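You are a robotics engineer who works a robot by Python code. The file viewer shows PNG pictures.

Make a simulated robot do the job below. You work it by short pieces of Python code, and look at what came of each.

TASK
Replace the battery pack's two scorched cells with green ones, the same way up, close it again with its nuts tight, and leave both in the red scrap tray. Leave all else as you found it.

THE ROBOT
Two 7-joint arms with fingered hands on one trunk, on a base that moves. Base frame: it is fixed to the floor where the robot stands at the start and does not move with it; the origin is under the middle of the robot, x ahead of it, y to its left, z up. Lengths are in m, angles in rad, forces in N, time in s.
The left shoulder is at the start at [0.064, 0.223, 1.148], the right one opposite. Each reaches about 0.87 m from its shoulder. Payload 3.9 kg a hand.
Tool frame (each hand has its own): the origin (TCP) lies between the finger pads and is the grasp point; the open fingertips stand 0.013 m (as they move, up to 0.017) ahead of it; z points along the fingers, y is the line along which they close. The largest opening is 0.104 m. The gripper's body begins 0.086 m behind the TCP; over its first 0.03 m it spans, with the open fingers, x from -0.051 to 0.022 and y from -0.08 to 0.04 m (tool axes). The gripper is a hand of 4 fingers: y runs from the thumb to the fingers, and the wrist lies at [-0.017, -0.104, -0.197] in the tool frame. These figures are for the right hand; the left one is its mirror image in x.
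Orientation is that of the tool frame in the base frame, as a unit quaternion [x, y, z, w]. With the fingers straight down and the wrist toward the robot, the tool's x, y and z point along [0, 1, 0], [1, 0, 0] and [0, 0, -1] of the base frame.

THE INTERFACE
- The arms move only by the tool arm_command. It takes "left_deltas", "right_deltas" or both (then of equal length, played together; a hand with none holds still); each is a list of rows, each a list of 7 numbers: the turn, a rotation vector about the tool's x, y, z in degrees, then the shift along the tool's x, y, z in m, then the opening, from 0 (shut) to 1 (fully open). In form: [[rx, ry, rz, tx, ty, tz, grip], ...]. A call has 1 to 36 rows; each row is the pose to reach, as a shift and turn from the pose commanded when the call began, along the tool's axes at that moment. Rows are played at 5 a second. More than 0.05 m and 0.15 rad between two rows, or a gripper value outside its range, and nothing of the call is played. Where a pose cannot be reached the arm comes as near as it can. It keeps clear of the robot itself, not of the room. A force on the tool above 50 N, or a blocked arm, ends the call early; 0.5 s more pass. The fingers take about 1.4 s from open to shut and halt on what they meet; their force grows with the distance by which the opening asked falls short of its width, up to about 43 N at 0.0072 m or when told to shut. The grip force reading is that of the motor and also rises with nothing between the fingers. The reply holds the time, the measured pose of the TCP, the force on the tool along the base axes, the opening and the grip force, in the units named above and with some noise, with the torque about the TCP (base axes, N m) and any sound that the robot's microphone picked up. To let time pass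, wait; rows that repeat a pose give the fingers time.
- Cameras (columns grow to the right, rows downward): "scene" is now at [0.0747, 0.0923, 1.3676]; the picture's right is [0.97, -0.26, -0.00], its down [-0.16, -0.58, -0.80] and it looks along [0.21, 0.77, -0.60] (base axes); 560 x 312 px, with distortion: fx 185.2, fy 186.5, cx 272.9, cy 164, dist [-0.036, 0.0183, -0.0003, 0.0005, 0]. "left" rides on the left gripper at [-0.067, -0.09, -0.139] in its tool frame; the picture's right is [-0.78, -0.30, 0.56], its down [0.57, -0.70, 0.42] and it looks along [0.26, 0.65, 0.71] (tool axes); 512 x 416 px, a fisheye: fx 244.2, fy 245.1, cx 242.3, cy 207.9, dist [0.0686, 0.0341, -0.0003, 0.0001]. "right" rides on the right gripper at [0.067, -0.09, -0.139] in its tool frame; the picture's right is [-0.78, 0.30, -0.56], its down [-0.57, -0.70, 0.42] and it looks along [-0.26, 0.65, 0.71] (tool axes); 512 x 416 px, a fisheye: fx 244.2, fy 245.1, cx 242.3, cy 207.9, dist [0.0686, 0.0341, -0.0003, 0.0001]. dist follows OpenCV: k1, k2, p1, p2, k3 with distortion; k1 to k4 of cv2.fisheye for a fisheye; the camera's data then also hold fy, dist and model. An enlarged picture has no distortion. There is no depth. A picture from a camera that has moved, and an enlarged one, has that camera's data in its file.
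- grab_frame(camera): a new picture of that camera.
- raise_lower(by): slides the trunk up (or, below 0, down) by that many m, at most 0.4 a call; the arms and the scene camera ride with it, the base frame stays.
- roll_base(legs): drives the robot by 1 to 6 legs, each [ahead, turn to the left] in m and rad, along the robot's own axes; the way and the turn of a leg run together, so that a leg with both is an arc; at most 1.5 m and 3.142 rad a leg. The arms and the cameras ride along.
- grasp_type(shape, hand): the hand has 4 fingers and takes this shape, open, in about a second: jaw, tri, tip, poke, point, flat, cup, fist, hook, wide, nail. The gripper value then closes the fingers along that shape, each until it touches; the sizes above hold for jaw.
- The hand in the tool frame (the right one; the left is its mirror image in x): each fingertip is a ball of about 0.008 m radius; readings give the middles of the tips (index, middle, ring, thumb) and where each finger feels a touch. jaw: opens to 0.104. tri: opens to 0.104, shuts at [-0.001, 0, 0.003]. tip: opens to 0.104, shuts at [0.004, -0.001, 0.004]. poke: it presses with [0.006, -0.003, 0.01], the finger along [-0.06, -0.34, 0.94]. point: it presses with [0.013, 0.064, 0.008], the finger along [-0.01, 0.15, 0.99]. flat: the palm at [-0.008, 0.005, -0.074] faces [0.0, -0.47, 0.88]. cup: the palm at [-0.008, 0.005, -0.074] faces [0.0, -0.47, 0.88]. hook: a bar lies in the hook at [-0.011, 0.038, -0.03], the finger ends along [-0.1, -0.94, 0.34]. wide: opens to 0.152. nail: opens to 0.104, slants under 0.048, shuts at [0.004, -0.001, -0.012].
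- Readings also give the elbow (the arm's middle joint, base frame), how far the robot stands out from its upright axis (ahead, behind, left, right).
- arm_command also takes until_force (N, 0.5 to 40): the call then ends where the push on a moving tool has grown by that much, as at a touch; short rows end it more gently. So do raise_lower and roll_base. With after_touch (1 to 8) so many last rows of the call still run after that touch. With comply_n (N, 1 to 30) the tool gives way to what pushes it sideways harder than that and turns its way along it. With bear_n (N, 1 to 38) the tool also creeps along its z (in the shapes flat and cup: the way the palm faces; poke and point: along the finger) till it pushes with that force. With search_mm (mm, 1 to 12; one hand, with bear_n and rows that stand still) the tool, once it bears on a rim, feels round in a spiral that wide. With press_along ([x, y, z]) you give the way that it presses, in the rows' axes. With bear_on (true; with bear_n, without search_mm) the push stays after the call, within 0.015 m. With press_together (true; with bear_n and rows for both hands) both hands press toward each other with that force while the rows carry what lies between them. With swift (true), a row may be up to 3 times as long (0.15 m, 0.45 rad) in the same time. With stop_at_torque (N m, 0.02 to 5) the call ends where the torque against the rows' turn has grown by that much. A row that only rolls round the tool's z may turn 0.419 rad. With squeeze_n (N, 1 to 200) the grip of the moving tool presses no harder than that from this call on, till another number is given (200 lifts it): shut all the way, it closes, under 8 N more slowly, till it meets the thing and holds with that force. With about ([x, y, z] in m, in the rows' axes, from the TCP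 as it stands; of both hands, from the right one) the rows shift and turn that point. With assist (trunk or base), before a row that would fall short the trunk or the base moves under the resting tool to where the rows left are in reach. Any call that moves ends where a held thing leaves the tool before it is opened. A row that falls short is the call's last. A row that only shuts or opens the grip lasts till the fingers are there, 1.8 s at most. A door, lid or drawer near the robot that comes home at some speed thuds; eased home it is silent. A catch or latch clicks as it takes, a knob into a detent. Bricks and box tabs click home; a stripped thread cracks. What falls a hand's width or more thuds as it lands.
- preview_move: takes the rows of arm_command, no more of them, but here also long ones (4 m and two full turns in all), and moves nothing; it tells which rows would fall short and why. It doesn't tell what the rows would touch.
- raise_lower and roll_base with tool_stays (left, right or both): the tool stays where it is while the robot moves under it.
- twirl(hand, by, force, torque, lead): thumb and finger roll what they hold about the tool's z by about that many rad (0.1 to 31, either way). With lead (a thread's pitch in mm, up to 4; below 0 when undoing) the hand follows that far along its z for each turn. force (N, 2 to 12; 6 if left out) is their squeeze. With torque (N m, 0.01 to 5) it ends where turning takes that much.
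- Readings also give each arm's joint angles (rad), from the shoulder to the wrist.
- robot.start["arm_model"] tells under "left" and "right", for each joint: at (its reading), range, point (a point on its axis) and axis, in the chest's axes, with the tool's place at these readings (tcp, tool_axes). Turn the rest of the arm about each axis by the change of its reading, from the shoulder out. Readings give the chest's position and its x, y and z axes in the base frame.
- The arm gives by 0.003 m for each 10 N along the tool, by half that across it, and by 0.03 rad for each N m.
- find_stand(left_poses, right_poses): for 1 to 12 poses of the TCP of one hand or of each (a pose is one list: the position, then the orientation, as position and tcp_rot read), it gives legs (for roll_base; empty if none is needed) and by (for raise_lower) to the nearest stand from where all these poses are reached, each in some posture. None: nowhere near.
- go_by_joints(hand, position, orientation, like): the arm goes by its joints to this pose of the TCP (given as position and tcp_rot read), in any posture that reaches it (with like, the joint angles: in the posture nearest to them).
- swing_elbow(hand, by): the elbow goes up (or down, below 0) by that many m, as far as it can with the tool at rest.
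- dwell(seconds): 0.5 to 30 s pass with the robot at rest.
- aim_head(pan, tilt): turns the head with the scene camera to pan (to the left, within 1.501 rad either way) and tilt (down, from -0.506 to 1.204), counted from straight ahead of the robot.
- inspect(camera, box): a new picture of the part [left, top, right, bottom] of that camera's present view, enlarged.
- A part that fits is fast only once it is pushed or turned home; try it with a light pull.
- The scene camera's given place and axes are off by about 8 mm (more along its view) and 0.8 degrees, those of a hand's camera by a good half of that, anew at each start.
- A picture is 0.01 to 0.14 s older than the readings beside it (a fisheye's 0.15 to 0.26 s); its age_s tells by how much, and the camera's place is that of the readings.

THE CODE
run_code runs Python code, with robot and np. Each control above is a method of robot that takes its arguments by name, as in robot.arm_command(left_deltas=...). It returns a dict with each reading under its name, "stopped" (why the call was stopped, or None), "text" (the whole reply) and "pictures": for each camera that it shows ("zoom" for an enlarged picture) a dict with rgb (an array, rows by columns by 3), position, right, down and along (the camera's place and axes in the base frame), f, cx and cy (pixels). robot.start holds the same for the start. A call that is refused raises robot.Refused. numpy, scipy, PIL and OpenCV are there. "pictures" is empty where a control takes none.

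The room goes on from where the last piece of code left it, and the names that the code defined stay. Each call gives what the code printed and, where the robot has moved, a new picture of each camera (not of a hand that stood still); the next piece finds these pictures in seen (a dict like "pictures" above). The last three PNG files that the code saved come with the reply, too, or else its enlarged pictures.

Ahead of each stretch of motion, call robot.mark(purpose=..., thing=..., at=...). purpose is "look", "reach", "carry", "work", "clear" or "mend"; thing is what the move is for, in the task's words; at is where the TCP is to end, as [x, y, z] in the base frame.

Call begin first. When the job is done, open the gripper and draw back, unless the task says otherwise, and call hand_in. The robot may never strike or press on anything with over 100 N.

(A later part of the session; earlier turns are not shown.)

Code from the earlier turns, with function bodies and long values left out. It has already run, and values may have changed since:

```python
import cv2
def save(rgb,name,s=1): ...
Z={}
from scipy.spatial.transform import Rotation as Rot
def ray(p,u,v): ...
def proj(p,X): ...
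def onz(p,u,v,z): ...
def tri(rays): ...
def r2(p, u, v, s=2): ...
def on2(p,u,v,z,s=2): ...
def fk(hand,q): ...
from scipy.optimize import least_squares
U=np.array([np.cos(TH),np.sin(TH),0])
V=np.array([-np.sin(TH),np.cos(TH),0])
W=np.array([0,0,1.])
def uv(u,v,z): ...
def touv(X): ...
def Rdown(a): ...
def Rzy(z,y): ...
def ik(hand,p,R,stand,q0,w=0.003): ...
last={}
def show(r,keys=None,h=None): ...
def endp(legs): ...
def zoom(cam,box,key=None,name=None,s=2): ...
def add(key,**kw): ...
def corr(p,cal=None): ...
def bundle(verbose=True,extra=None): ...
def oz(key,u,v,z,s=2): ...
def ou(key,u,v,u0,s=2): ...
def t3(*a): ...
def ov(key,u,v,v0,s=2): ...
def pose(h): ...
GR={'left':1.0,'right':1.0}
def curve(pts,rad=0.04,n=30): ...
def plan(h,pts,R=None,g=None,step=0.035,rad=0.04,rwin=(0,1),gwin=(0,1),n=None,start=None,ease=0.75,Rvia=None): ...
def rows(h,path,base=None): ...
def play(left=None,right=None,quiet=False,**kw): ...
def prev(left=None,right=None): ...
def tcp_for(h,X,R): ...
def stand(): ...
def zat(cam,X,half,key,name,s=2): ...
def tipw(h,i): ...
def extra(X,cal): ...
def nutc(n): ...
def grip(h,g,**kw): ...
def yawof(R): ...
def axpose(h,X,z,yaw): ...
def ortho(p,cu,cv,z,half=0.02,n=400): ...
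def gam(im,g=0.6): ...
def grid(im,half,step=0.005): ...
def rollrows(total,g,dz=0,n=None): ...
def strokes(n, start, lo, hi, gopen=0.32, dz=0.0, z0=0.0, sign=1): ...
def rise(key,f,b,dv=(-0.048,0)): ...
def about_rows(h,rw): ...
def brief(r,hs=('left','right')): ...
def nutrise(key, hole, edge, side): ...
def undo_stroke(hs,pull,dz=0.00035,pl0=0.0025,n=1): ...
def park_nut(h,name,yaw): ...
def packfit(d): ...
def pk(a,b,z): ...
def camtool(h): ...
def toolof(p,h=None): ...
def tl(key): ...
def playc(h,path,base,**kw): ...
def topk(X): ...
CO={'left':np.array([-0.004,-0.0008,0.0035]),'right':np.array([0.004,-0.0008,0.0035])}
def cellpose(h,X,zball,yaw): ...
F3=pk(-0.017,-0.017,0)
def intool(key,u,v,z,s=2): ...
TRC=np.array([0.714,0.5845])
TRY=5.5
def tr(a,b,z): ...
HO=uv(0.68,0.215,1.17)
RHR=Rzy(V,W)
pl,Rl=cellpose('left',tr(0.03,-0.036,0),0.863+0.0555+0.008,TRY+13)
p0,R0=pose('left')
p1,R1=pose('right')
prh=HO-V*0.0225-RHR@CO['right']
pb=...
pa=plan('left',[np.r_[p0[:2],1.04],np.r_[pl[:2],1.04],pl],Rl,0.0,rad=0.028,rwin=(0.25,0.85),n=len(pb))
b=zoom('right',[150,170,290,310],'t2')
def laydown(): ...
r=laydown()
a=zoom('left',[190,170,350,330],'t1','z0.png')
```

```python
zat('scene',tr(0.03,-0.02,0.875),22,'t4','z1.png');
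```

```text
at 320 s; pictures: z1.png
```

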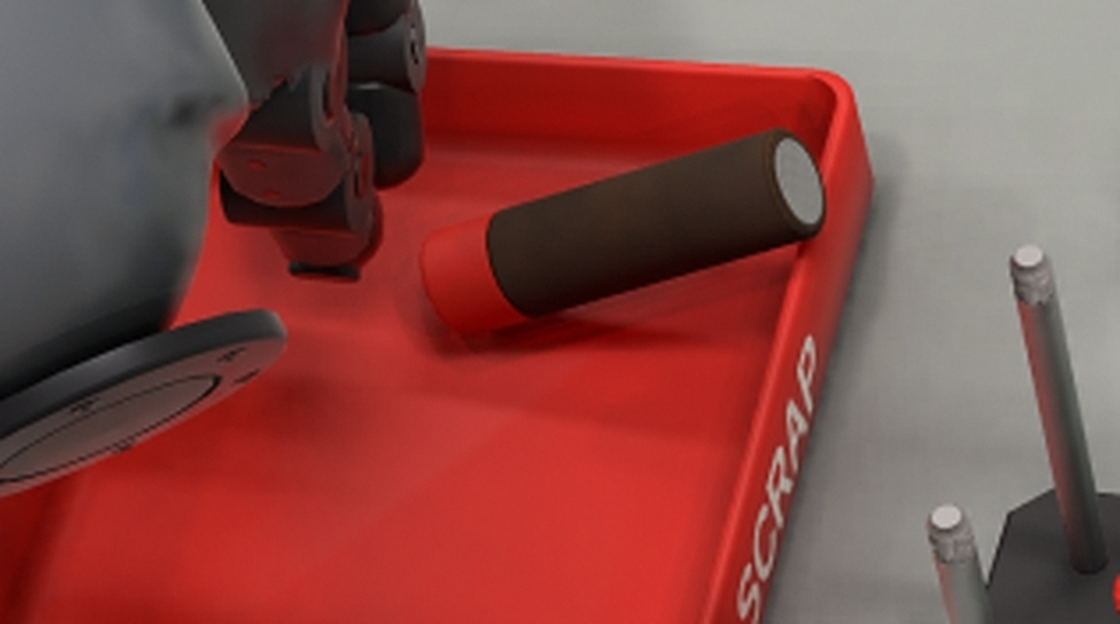

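```python
A,e=t3(('t1',933,271),('t4',800,183));B,e2=t3(('t1',556,543),('t4',452,285));print(A,e,B,e2,np.linalg.norm(A-B))
ax=(A-B)/np.linalg.norm(A-B);print(ax,np.degrees(np.arcsin(ax[2])),np.degrees(np.arctan2(ax[1],ax[0])))
```

```text
[0.753  0.5233 0.9061] [0.8533 0.8533] [0.7469 0.5835 0.8763] [2.0571 2.0571] 0.06746132437428749
[ 0.0907 -0.8925  0.4419] 26.22611408681325 -84.19905508681252
at 320 s; pictures: none, as the robot has not moved
```

```python
b=toolof(Z['t1'])
axu=np.cos(np.radians(6))*U+np.sin(np.radians(6))*V
Rg=Rot.from_rotvec(axu*np.radians(-22)).as_matrix()@Rdown(19)
G=uv(0.7497,0.5555,0.887)
pg=G-Rg@CO['left']+Rg[:,2]*0.001
robot.mark(purpose='mend',thing='scorched cell',at=list(pg))
pa=plan('left',[pg-Rg[:,2]*0.03,pg],Rg,0.31,start=b+(0.05,),n=9,rad=0.015,rwin=(0,0.65),gwin=(0,0.2))
r=playc('left',pa,b)
a=zoom('left',[190,190,320,320],'t1','z0.png');print(tl('t1'))
zat('scene',tr(0.03,-0.02,0.875),22,'t4','z1.png');
```

```text
322.2 left axis [0.7503 0.5571 0.8892] yaw 17.9 F [-0.5, -1.0, 0.2]  T [0.0, 0.0, 0.01] w 0.0325 gf 0.1 tips [-0.0094, 0.0215, 0.004] [-0.0006, -0.0247, 0.0029]
(array([0.7514, 0.5603, 0.888 ]), np.float64(17.785935825179784), array([ 0.0385, -0.3723, -0.9273]))
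at 322 s; pictures: scene, right, left, z0.png, z1.png
```

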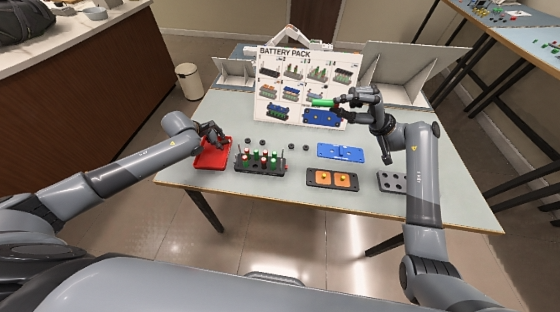

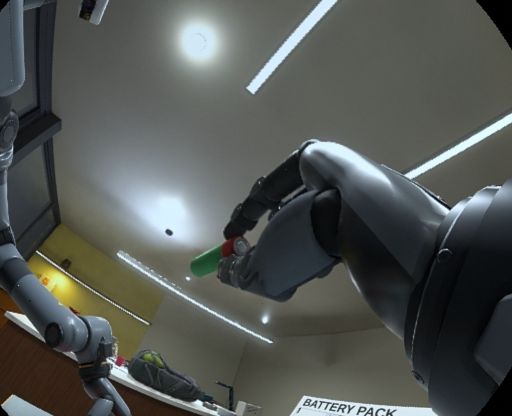

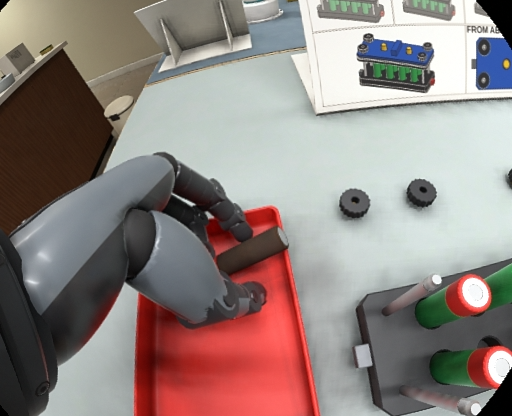

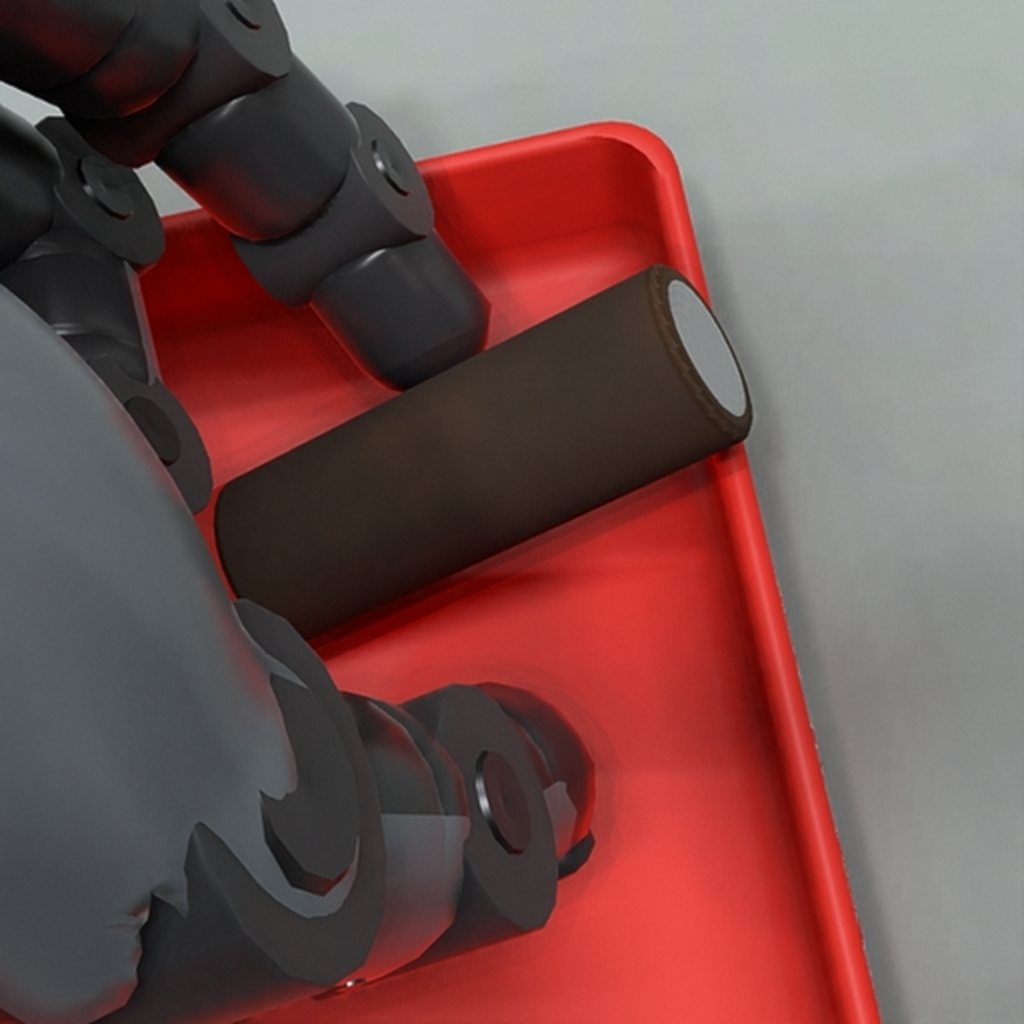

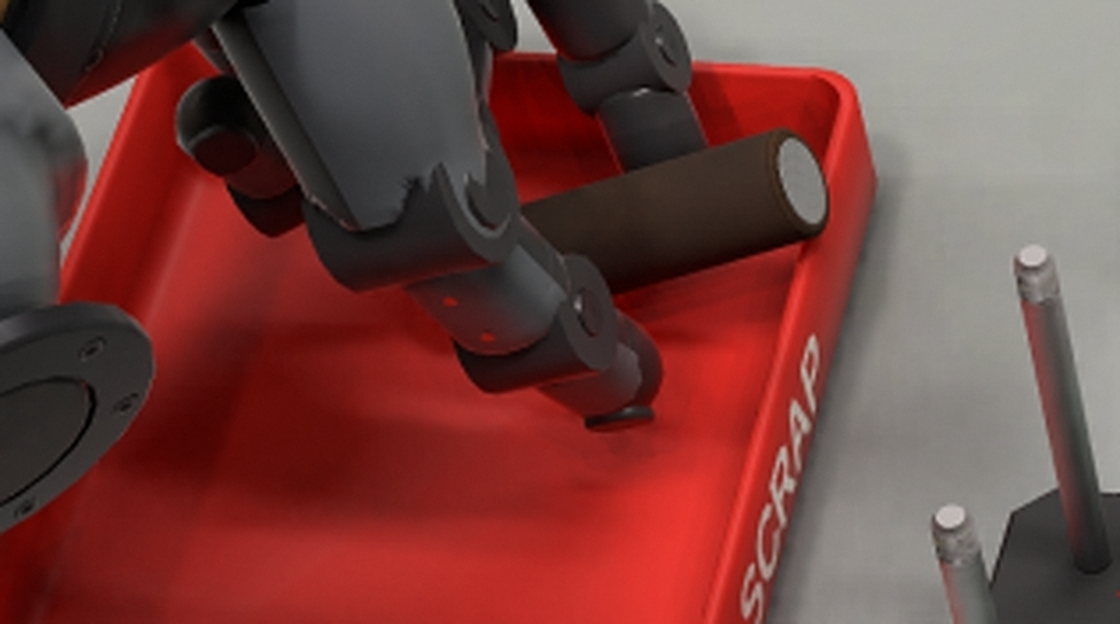

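```python
A2,e=t3(('t1',707,347),('t4',803,184));print(A2,e)
p,R=toolof(Z['t1'])
for Ax in (A,A2):
    Aw=uv(*Ax);d=np.array([0.09,-0.88,(Ax[2]-0.8702)/0.065]);d[:2]*=np.sqrt(1-d[2]**2)/np.linalg.norm(d[:2]);dw=uv(*d)
    for s in(0,0.0325,0.053): print(s,R.T@(Aw-dw*s-p),np.round(proj(corr(Z['t1']),Aw-dw*s)*2),np.round(proj(corr(Z['t4']),Aw-dw*s)*2))
print([np.round(proj(corr(Z[k]),p+R@np.array(last['left_fingertips'][i]))*2) for k in('t1','t4') for i in(0,3)])
```

```text
[0.7633 0.529  0.8935] [0.4382 0.4382]
0 [-0.0396 -0.0112 -0.003 ] [774. 384.] [807. 179.]
0.0325 [-0.0085 -0.0041  0.0036] [498. 527.] [658. 248.]
0.053 [0.011  0.0003 0.0077] [351. 602.] [567. 290.]
0 [-0.0332  0.0013  0.007 ] [704. 351.] [805. 182.]
0.0325 [-0.0015  0.0086  0.0065] [417. 465.] [631. 222.]
0.053 [0.0185 0.0131 0.0061] [255. 529.] [524. 246.]
[array([424., 316.]), array([501., 769.]), array([666., 140.]), array([610., 353.])]
at 322 s; pictures: none, as the robot has not moved
```

```python
r=robot.arm_command(left_deltas=[[0,0,0,0.001,0.0065,0.0015,0.31],[0,0,0,0.001,0.0065,0.0015,0]],squeeze_n=7);brief(r,['left']);print(r.get('left_touch'));GR['left']=0
a=zoom('left',[190,190,320,320],'t1','z0.png');print(tl('t1'))
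```

```text
323.8 left axis [0.757  0.5604 0.8865] yaw 17.9 F [-0.2, -0.2, -0.8]  T [-0.01, 0.02, -0.02] w 0.016 gf 7.3 tips [-0.0083, 0.0144, 0.0041] [0.0009, -0.013, 0.0026]
[[-0.0067, 0.0094, 0.0049], None, None, [-0.0009, -0.0084, 0.0022]]
(array([0.7562, 0.5638, 0.8861]), np.float64(17.797137940432425), array([ 0.0385, -0.3725, -0.9272]))
at 324 s; pictures: scene, right, left, z0.png
```

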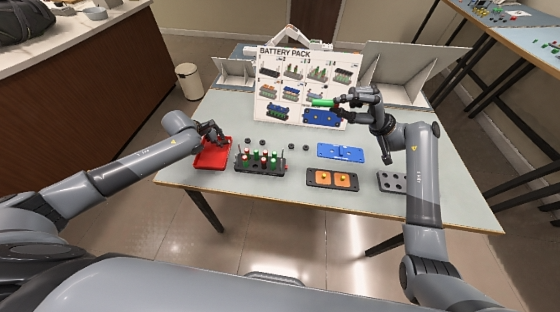

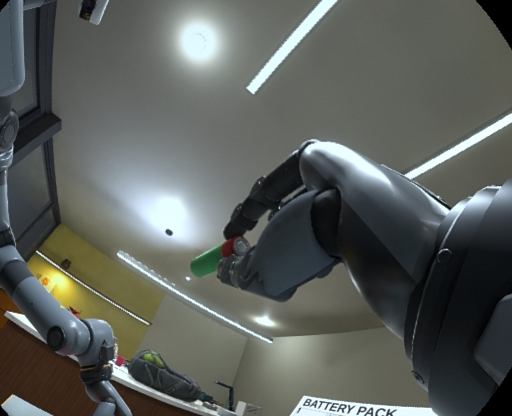

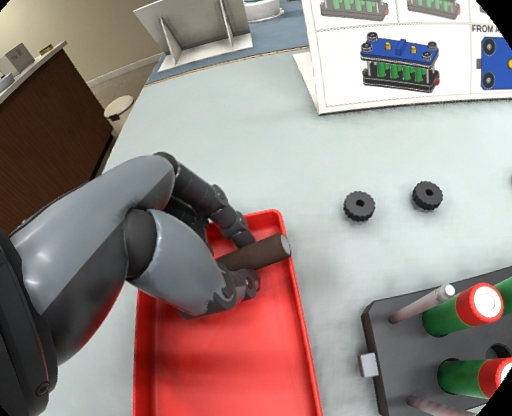

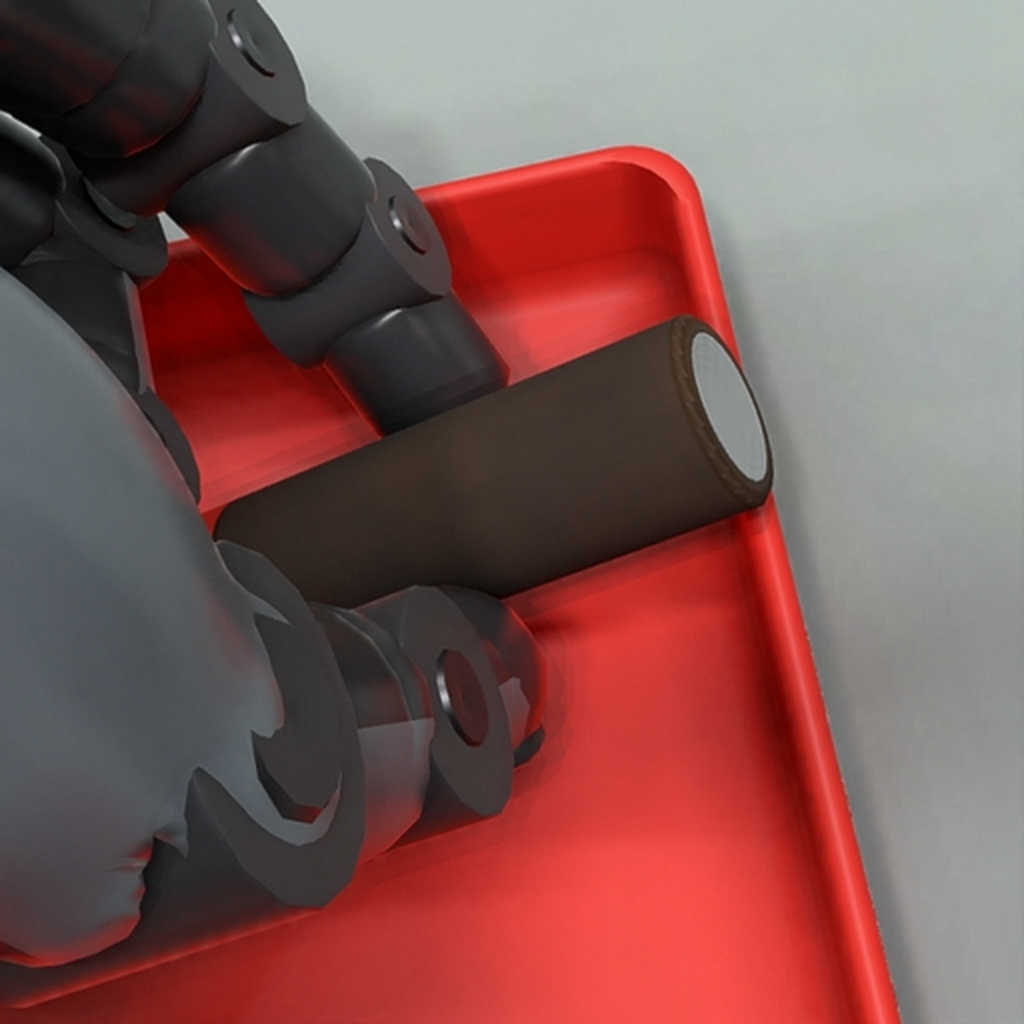

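```python
b=toolof(Z['t1'])
pl,Rl=cellpose('left',tr(0.035,0.002,0),0.879,19)
robot.mark(purpose='carry',thing='scorched cell to the scrap tray',at=list(pl-W*0.008))
pa=plan('left',[b[0]+W*0.012+V*0.004,pl+W*0.014,pl],Rl,0,start=b+(0,),n=7,rad=0.012,rwin=(0.15,0.8))
r=playc('left',pa,b)
r=robot.arm_command(left_deltas=[[0,0,0,0,0,0.004*i,0] for i in range(1,4)],until_force=2.0);brief(r,['left']);print(r.get('left_touch'))
r=robot.arm_command(left_deltas=[[0,0,0,0,0,0,0.29]]);brief(r,['left']);GR['left']=0.29
a=zoom('left',[190,190,320,320],'t1','z0.png');print(tl('t1'))
```

```text
325.5 left axis [0.7477 0.5897 0.8806] yaw 19.1 F [-0.4, 0.3, -1.0]  T [-0.01, -0.05, -0.01] w 0.0151 gf 7.0 tips [-0.0083, 0.0144, 0.0041] [-0.0007, -0.0141, 0.0017]
326.6 left axis [0.748  0.5897 0.877 ] yaw 19.1 F [-0.3, 0.2, 0.6]  T [-0.02, -0.06, 0.0] w 0.0152 gf 7.2 tips [-0.008, 0.0142, 0.0044] [0.0011, -0.0147, 0.0024]
STOPPED stopped in row 3 (left hand): the force on the tool changed by as much as was asked; the commanded pose now lies on the row's line, as far along as the tool got
[[-0.008, 0.01, 0.0054], None, None, [-0.0011, -0.008, 0.0021]]
328.1 left axis [0.748  0.5894 0.8769] yaw 19.1 F [0.3, 0.7, -1.2] [0.02, 0.06, 0.14] T [-0.01, -0.02, 0.01] w 0.0325 gf 0.0 tips [-0.0093, 0.0222, 0.0041] [0.0, -0.0233, 0.0022]
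(array([0.7489, 0.592 , 0.8774]), np.float64(19.143107052482474), array([-0.0008,  0.0006, -1.    ]))
at 328 s; pictures: scene, left, z0.png
```

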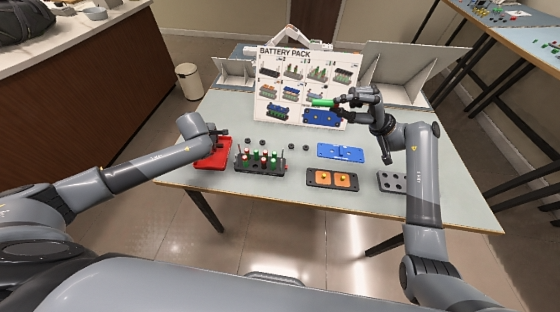

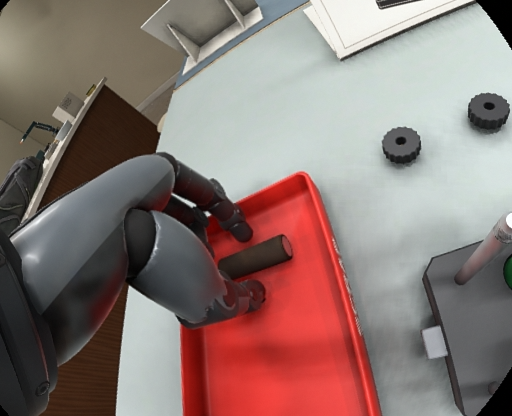

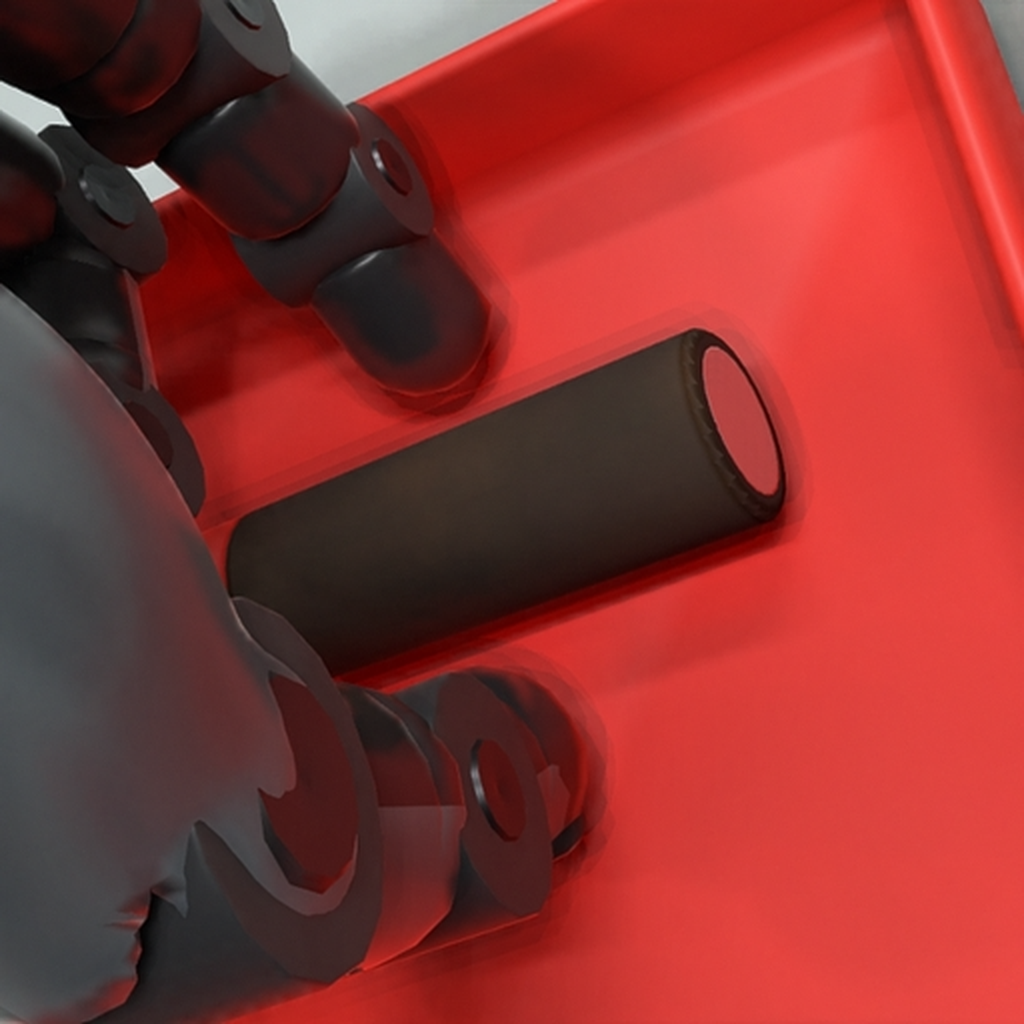

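```python
b=toolof(Z['t1'])
pl,Rl=cellpose('left',F3,0.9555,-30.5)
robot.mark(purpose='reach',thing='second scorched cell',at=list(pl-W*0.033))
pa=plan('left',[np.r_[b[0][:2],0.99],np.r_[pl[:2],0.995],pl],Rl,0.29,start=b+(0.29,),rad=0.045,rwin=(0.2,0.85))
r=playc('left',pa,b)
zoom('left',[200,195,330,325],'t1','z0.png');print(tl('t1'))
zoom('scene',[180,125,300,192],'t4','z1.png');
```

```text
331.3 left axis [0.6663 0.3721 0.9586] yaw -30.5 F [-0.6, 0.4, -0.3]  T [-0.02, -0.01, 0.02] w 0.0325 gf 0.1 tips [-0.0093, 0.0222, 0.0041] [-0.0004, -0.0236, 0.0023]
(array([0.6687, 0.3739, 0.9598]), np.float64(-30.410901099833875), array([-0.0003,  0.0026, -1.    ]))
at 331 s; pictures: scene, right, left, z0.png, z1.png
```

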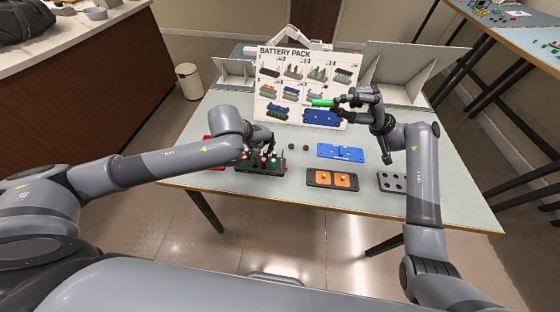

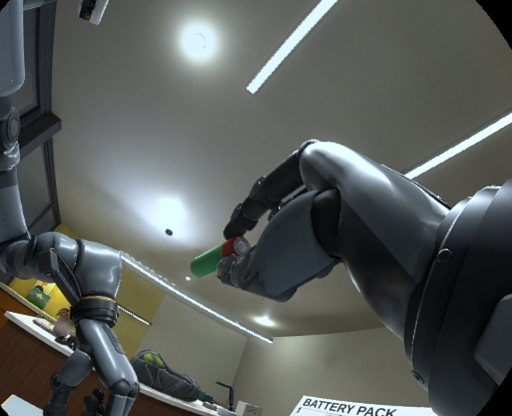

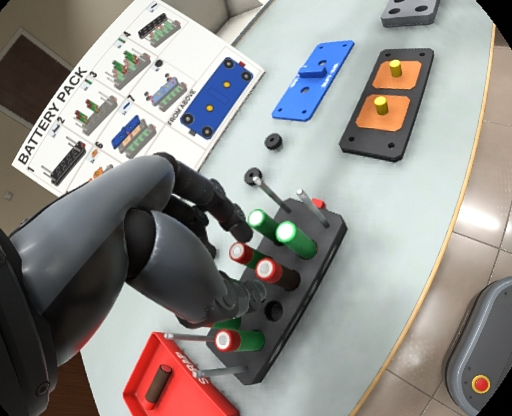

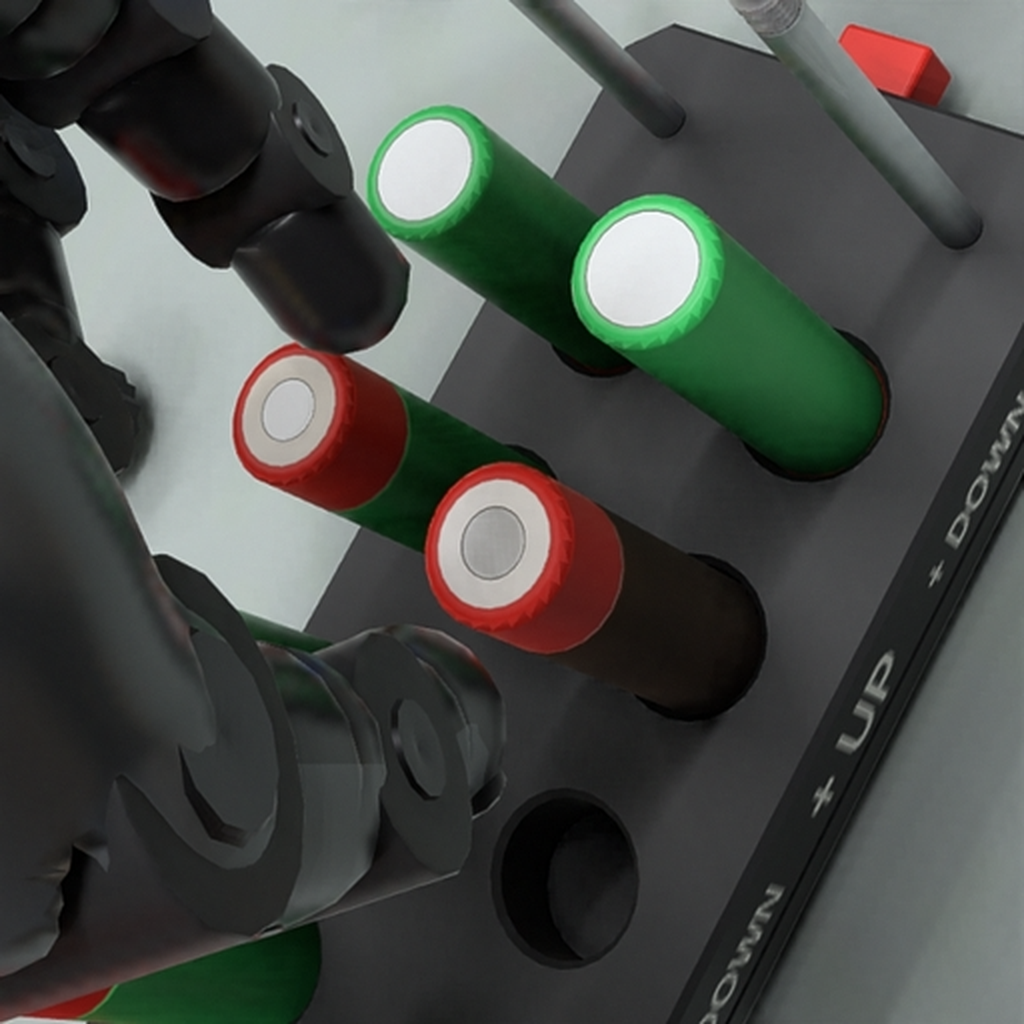

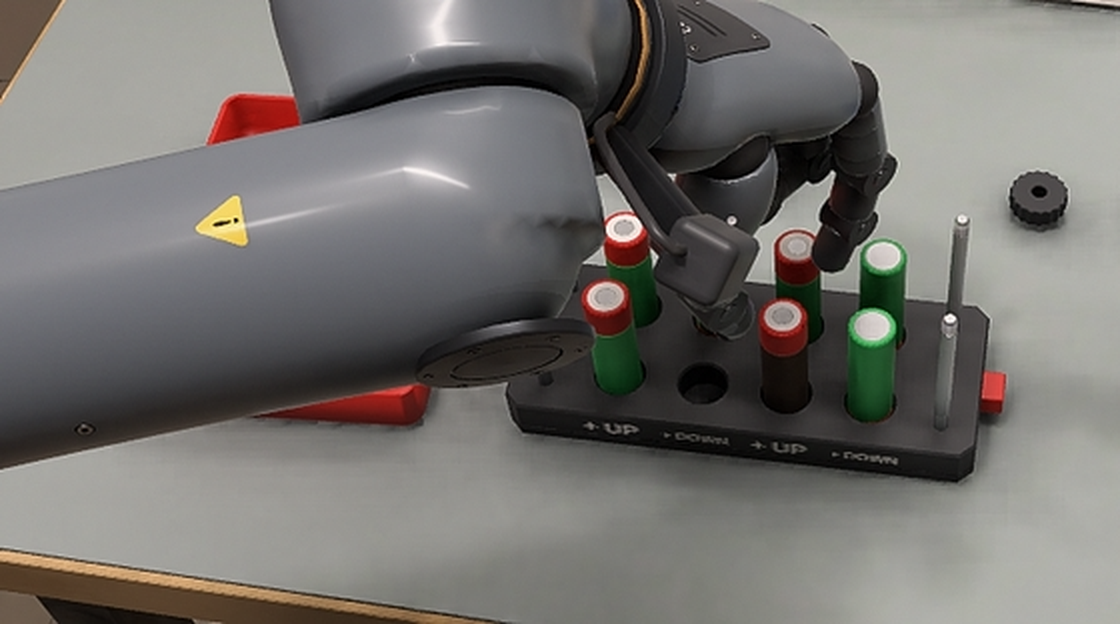

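```python
X=oz('t1',493,542,.9328);print(X,touv(F3),'socket F2',oz('t1',566,878,.878))
b=toolof(Z['t1'])
pl,Rl=cellpose('left',uv(*X),0.9225,-30.5)
pa=plan('left',[pl+W*0.022,pl],Rl,0.29,start=b+(0.29,),n=5,rad=0.01)
r=playc('left',pa,b)
r=robot.arm_command(left_deltas=[[0,0,0,0,0,0,0]],squeeze_n=6);brief(r,['left']);print(r.get('left_touch'));GR['left']=0
a=zoom('left',[205,205,300,300],'gF3','z0.png');print(tl('gF3'))
robot.mark(purpose='carry',thing='second scorched cell to the scrap tray',at=list(tr(-0.03,0,0.921)))
r=robot.arm_command(left_deltas=[[0,0,0,0,0,-z,0] for z in(0.004,0.009,0.015,0.022)],until_force=5);brief(r,['left'])
a=zoom('left',[205,205,300,300],'t1','z1.png');print(tl('t1'))
```

```text
[0.6653 0.371  0.9328] [0.6669 0.3701 0.    ] socket F2 [0.6665 0.4049 0.878 ]
332.6 left axis [0.6641 0.3727 0.926 ] yaw -30.5 F [-0.3, -0.6, -0.6]  T [0.0, 0.01, 0.0] w 0.0325 gf 0.1 tips [-0.0093, 0.0222, 0.0041] [-0.0004, -0.0236, 0.0023]
333.9 left axis [0.6644 0.3726 0.9264] yaw -30.5 F [-0.1, -0.3, 0.4] [0.12, -0.09, 0.17] T [0.02, 0.01, -0.01] w 0.0165 gf 4.8 tips [-0.008, 0.0125, 0.0033] [0.0003, -0.0171, 0.0036]
[[-0.0053, 0.0082, 0.0039], None, None, [0.0, -0.0104, 0.0018]]
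(array([0.6677, 0.3747, 0.9265]), np.float64(-30.442990929674817), array([ 0.0003,  0.0024, -1.    ]))
335.3 left axis [0.6657 0.3721 0.9463] yaw -30.5 F [0.3, -0.1, -0.7]  T [-0.01, 0.0, -0.03] w 0.0135 gf 6.2 tips [-0.008, 0.0125, 0.0033] [0.0014, -0.0158, 0.0024]
(array([0.6674, 0.3751, 0.946 ]), np.float64(-30.42759910449988), array([ 0.0007,  0.0022, -1.    ]))
at 335 s; pictures: scene, right, left, z0.png, z1.png
```

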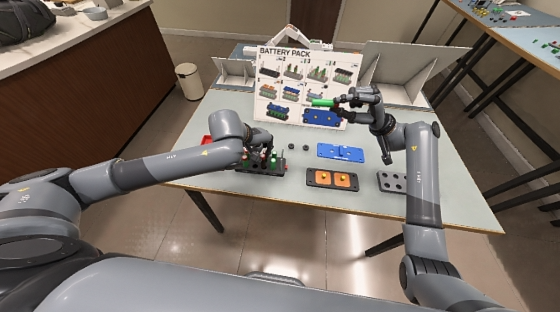

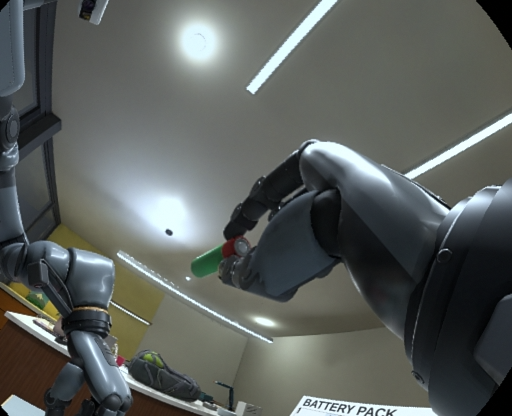

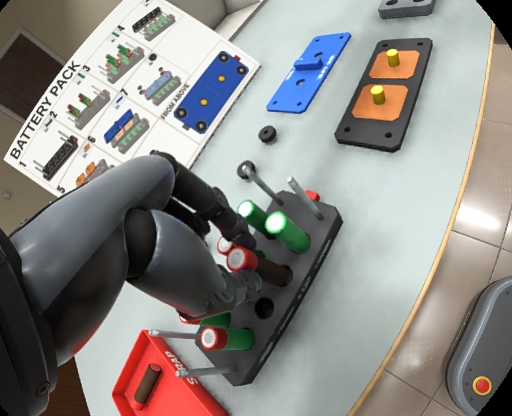

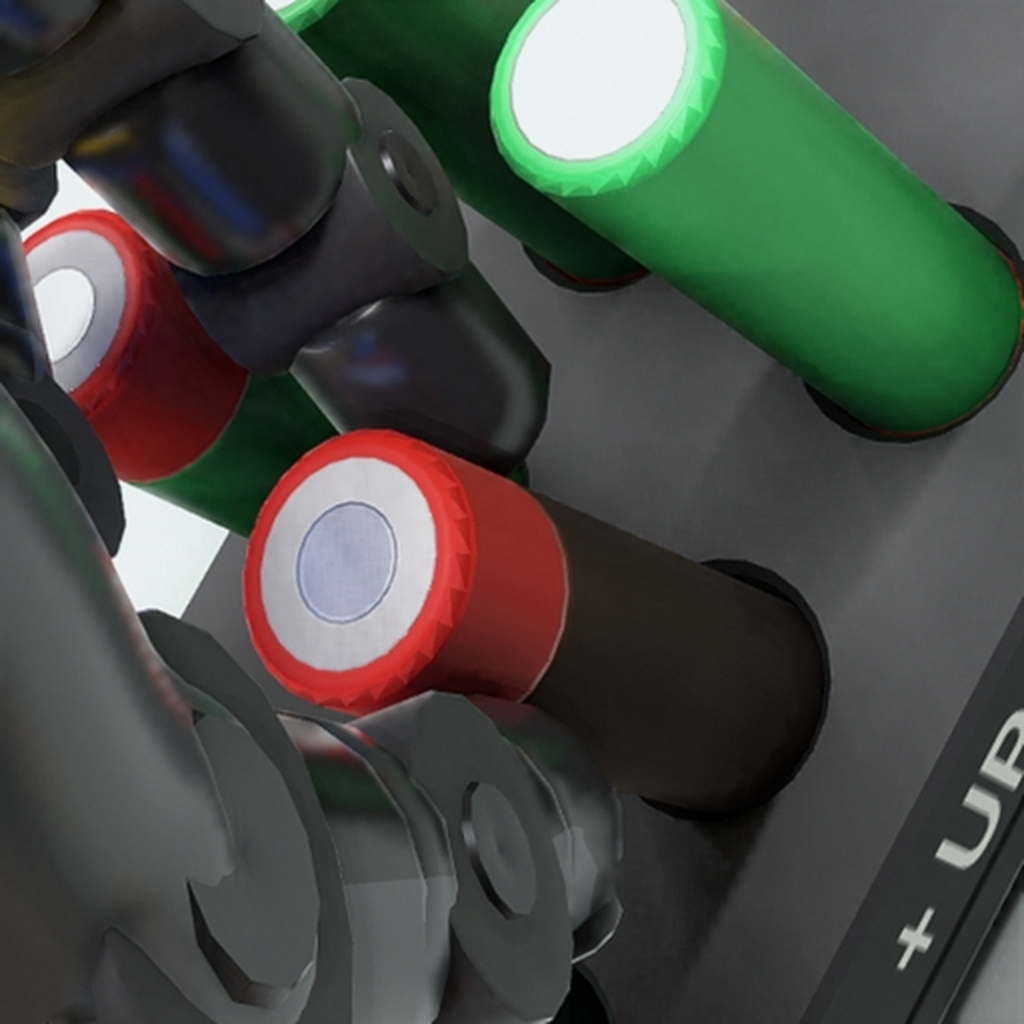

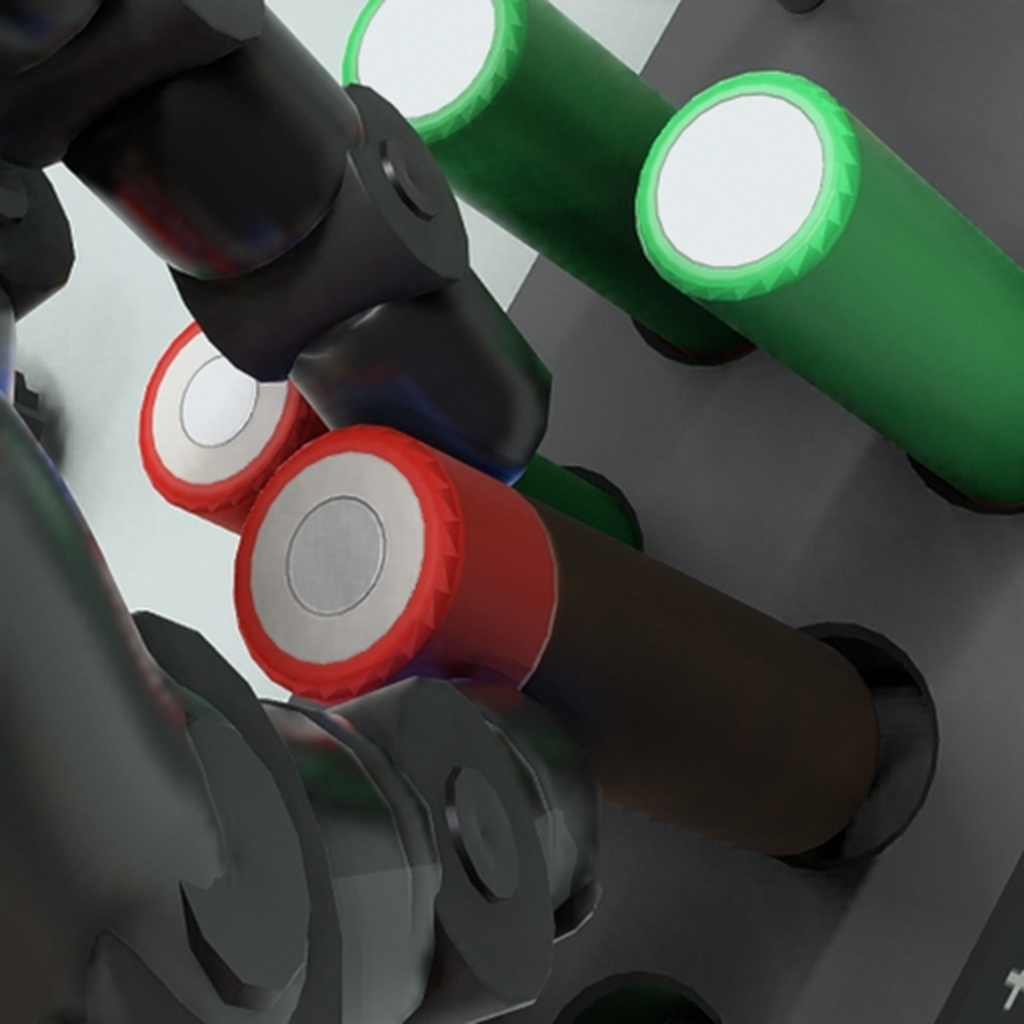

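```python
RC=0.0092;LC=0.065
def fitcell(obs,T0,d0,prior=None):
    # obs: list of (key,kind,u,v); kind: 'top' centre, 'bot' centre, 'edge', 'rimT', 'rimB'
    rays=[(k,)+r2(corr(Z[key]),u,v) for key,k,u,v in obs]
    e1=np.cross(d0,[0.3,0.5,0.81]);e1/=np.linalg.norm(e1);e2=np.cross(d0,e1)
    def un(x):
        d=d0+x[3]*e1+x[4]*e2;return x[:3],d/np.linalg.norm(d)
    def f(x):
        T,d=un(x);B=T+d*LC;out=[]
        for k,o,r_ in rays:
            if k in('top','bot'): out+=list(np.cross((T if k=='top' else B)-o,r_))
            elif k=='edge':
                n=np.cross(r_,d);out.append(abs((T-o)@n)/np.linalg.norm(n)-RC)
            else:
                Cc=T+d*0.0005 if k=='rimT' else B-d*0.0005
                X=o+r_*((Cc-o)@d)/(r_@d);out.append((np.linalg.norm(X-Cc)-(RC-0.0002))*abs(r_@d)**0.5)
        out=list(np.array(out)/0.0002)
        if prior: out+=list(prior(T,d))
        return out
    s=least_squares(f,np.r_[T0,0,0],x_scale=[1e-3]*3+[1e-2]*2);T,d=un(s.x)
    print('fit rms mm',np.sqrt(np.mean(s.fun**2))*0.2)
    return T,d
def drawcell(key,T,d,name,s=2):
    p=corr(Z[key]);im=cv2.resize(gam(np.asarray(p['rgb']),0.7),None,fx=s,fy=s,interpolation=cv2.INTER_CUBIC)
    e1=np.cross(d,[0.3,0.5,0.81]);e1/=np.linalg.norm(e1);e2=np.cross(d,e1)
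    for Cc in(T,T+d*LC):
        for a in np.linspace(0,2*np.pi,48):
            q=(proj(p,Cc+RC*(np.cos(a)*e1+np.sin(a)*e2))+.5)*s-.5
            cv2.circle(im,(int(round(q[0])),int(round(q[1]))),1,(255,255,0),-1)
    if name: save(im,name)
    return im
def pinchprior(key,h):
    p,R=toolof(Z[key]);t=np.array(last[h+'_fingertips']);M=p+R@((t[0]+t[3])/2)
    return lambda T,d: np.cross(M-T,d)/0.0008
p,R=toolof(Z['t1'])
T,d=fitcell([('t1','top',336,556),('t1','rimT',236,580),('t1','rimT',360,426),('t1','edge',560,510),('t1','edge',800,628),('t1','edge',620,808),('t1','edge',760,850),('t1','rimB',878,745),('t1','rimB',850,820),('t1','rimB',862,680)],p+R@[-.004,0,-.006],R[:,2],pinchprior('t1','left'))
print(R.T@(T-p),R.T@d,R.T@(T+d*LC-p));drawcell('t1',T,d,'z0.png');
Tt,dt=R.T@(T-p),R.T@d
```

```text
fit rms mm 0.167679994499147
[-0.0019 -0.002  -0.0082] [-0.0047  0.0439  0.999 ] [-0.0022  0.0008  0.0567]
at 335 s; pictures: z0.png
```

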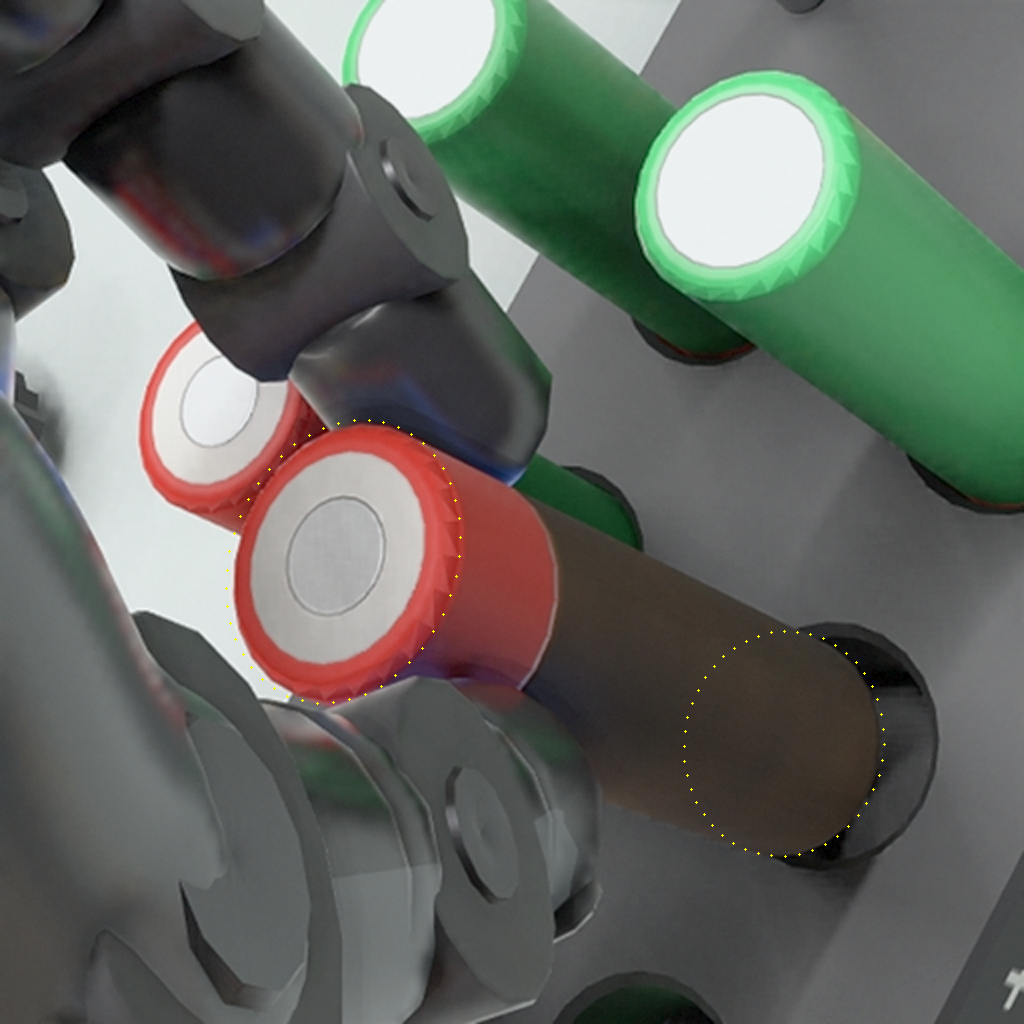

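```python
def align(R,dt,target=-W):
    d=R@dt;a=np.cross(d,target);s=np.linalg.norm(a)
    return Rot.from_rotvec(a/s*np.arctan2(s,d@target)).as_matrix()@R
b=toolof(Z['t1'])
Rl=align(Rdown(-35),dt);pl=tr(-0.025,0,0.862+0.008)-Rl@(Tt+dt*LC)
pa=plan('left',[np.r_[b[0][:2],1.035],np.r_[pl[:2],1.035],pl],Rl,0.0,start=b+(0,),rad=0.028,rwin=(0.25,0.85),step=0.03)
r=playc('left',pa,b)
r=robot.arm_command(left_deltas=[[0,0,0,0,0,0.004*i,0] for i in range(1,5)],until_force=1.8);brief(r,['left'])
robot.mark(purpose='clear',thing='second scorched cell',at=list(pl+W*0.05))
r=robot.arm_command(left_deltas=[[0,0,0,0,0,0,0.32]]);brief(r,['left']);GR['left']=0.32
zoom('left',[190,190,320,320],'t1','z0.png');print(tl('t1'))
zat('scene',HO,26,'hs','z1.png')
zoom('right',[180,215,270,305],'hr','z2.png');
```

```text
339.3 left axis [0.6898 0.5795 0.9275] yaw -34.9 F [0.9, 0.1, -0.3]  T [-0.03, 0.01, -0.02] w 0.0147 gf 6.0 tips [-0.0081, 0.0121, 0.0034] [-0.0003, -0.016, 0.002]
340.5 left axis [0.6899 0.5799 0.9208] yaw -34.9 F [-0.2, 0.1, 0.2]  T [-0.01, -0.02, -0.01] w 0.0156 gf 6.1 tips [-0.0081, 0.0121, 0.0034] [0.0001, -0.0162, 0.0022]
STOPPED stopped in row 4 (left hand): the force on the tool changed by as much as was asked; the commanded pose now lies on the row's line, as far along as the tool got
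341.9 left axis [0.6888 0.58   0.9215] yaw -34.9 F [-1.3, 0.3, -0.2] [0.0, -0.02, -0.15] T [0.01, 0.04, -0.04] w 0.0334 gf 0.2 tips [-0.0091, 0.023, 0.0045] [0.0002, -0.0261, 0.003]
(array([0.6912, 0.5811, 0.9214]), np.float64(-34.877303177429795), array([-0.0351,  0.0291, -0.999 ]))
at 342 s; pictures: scene, left, z0.png, z1.png, z2.png
```

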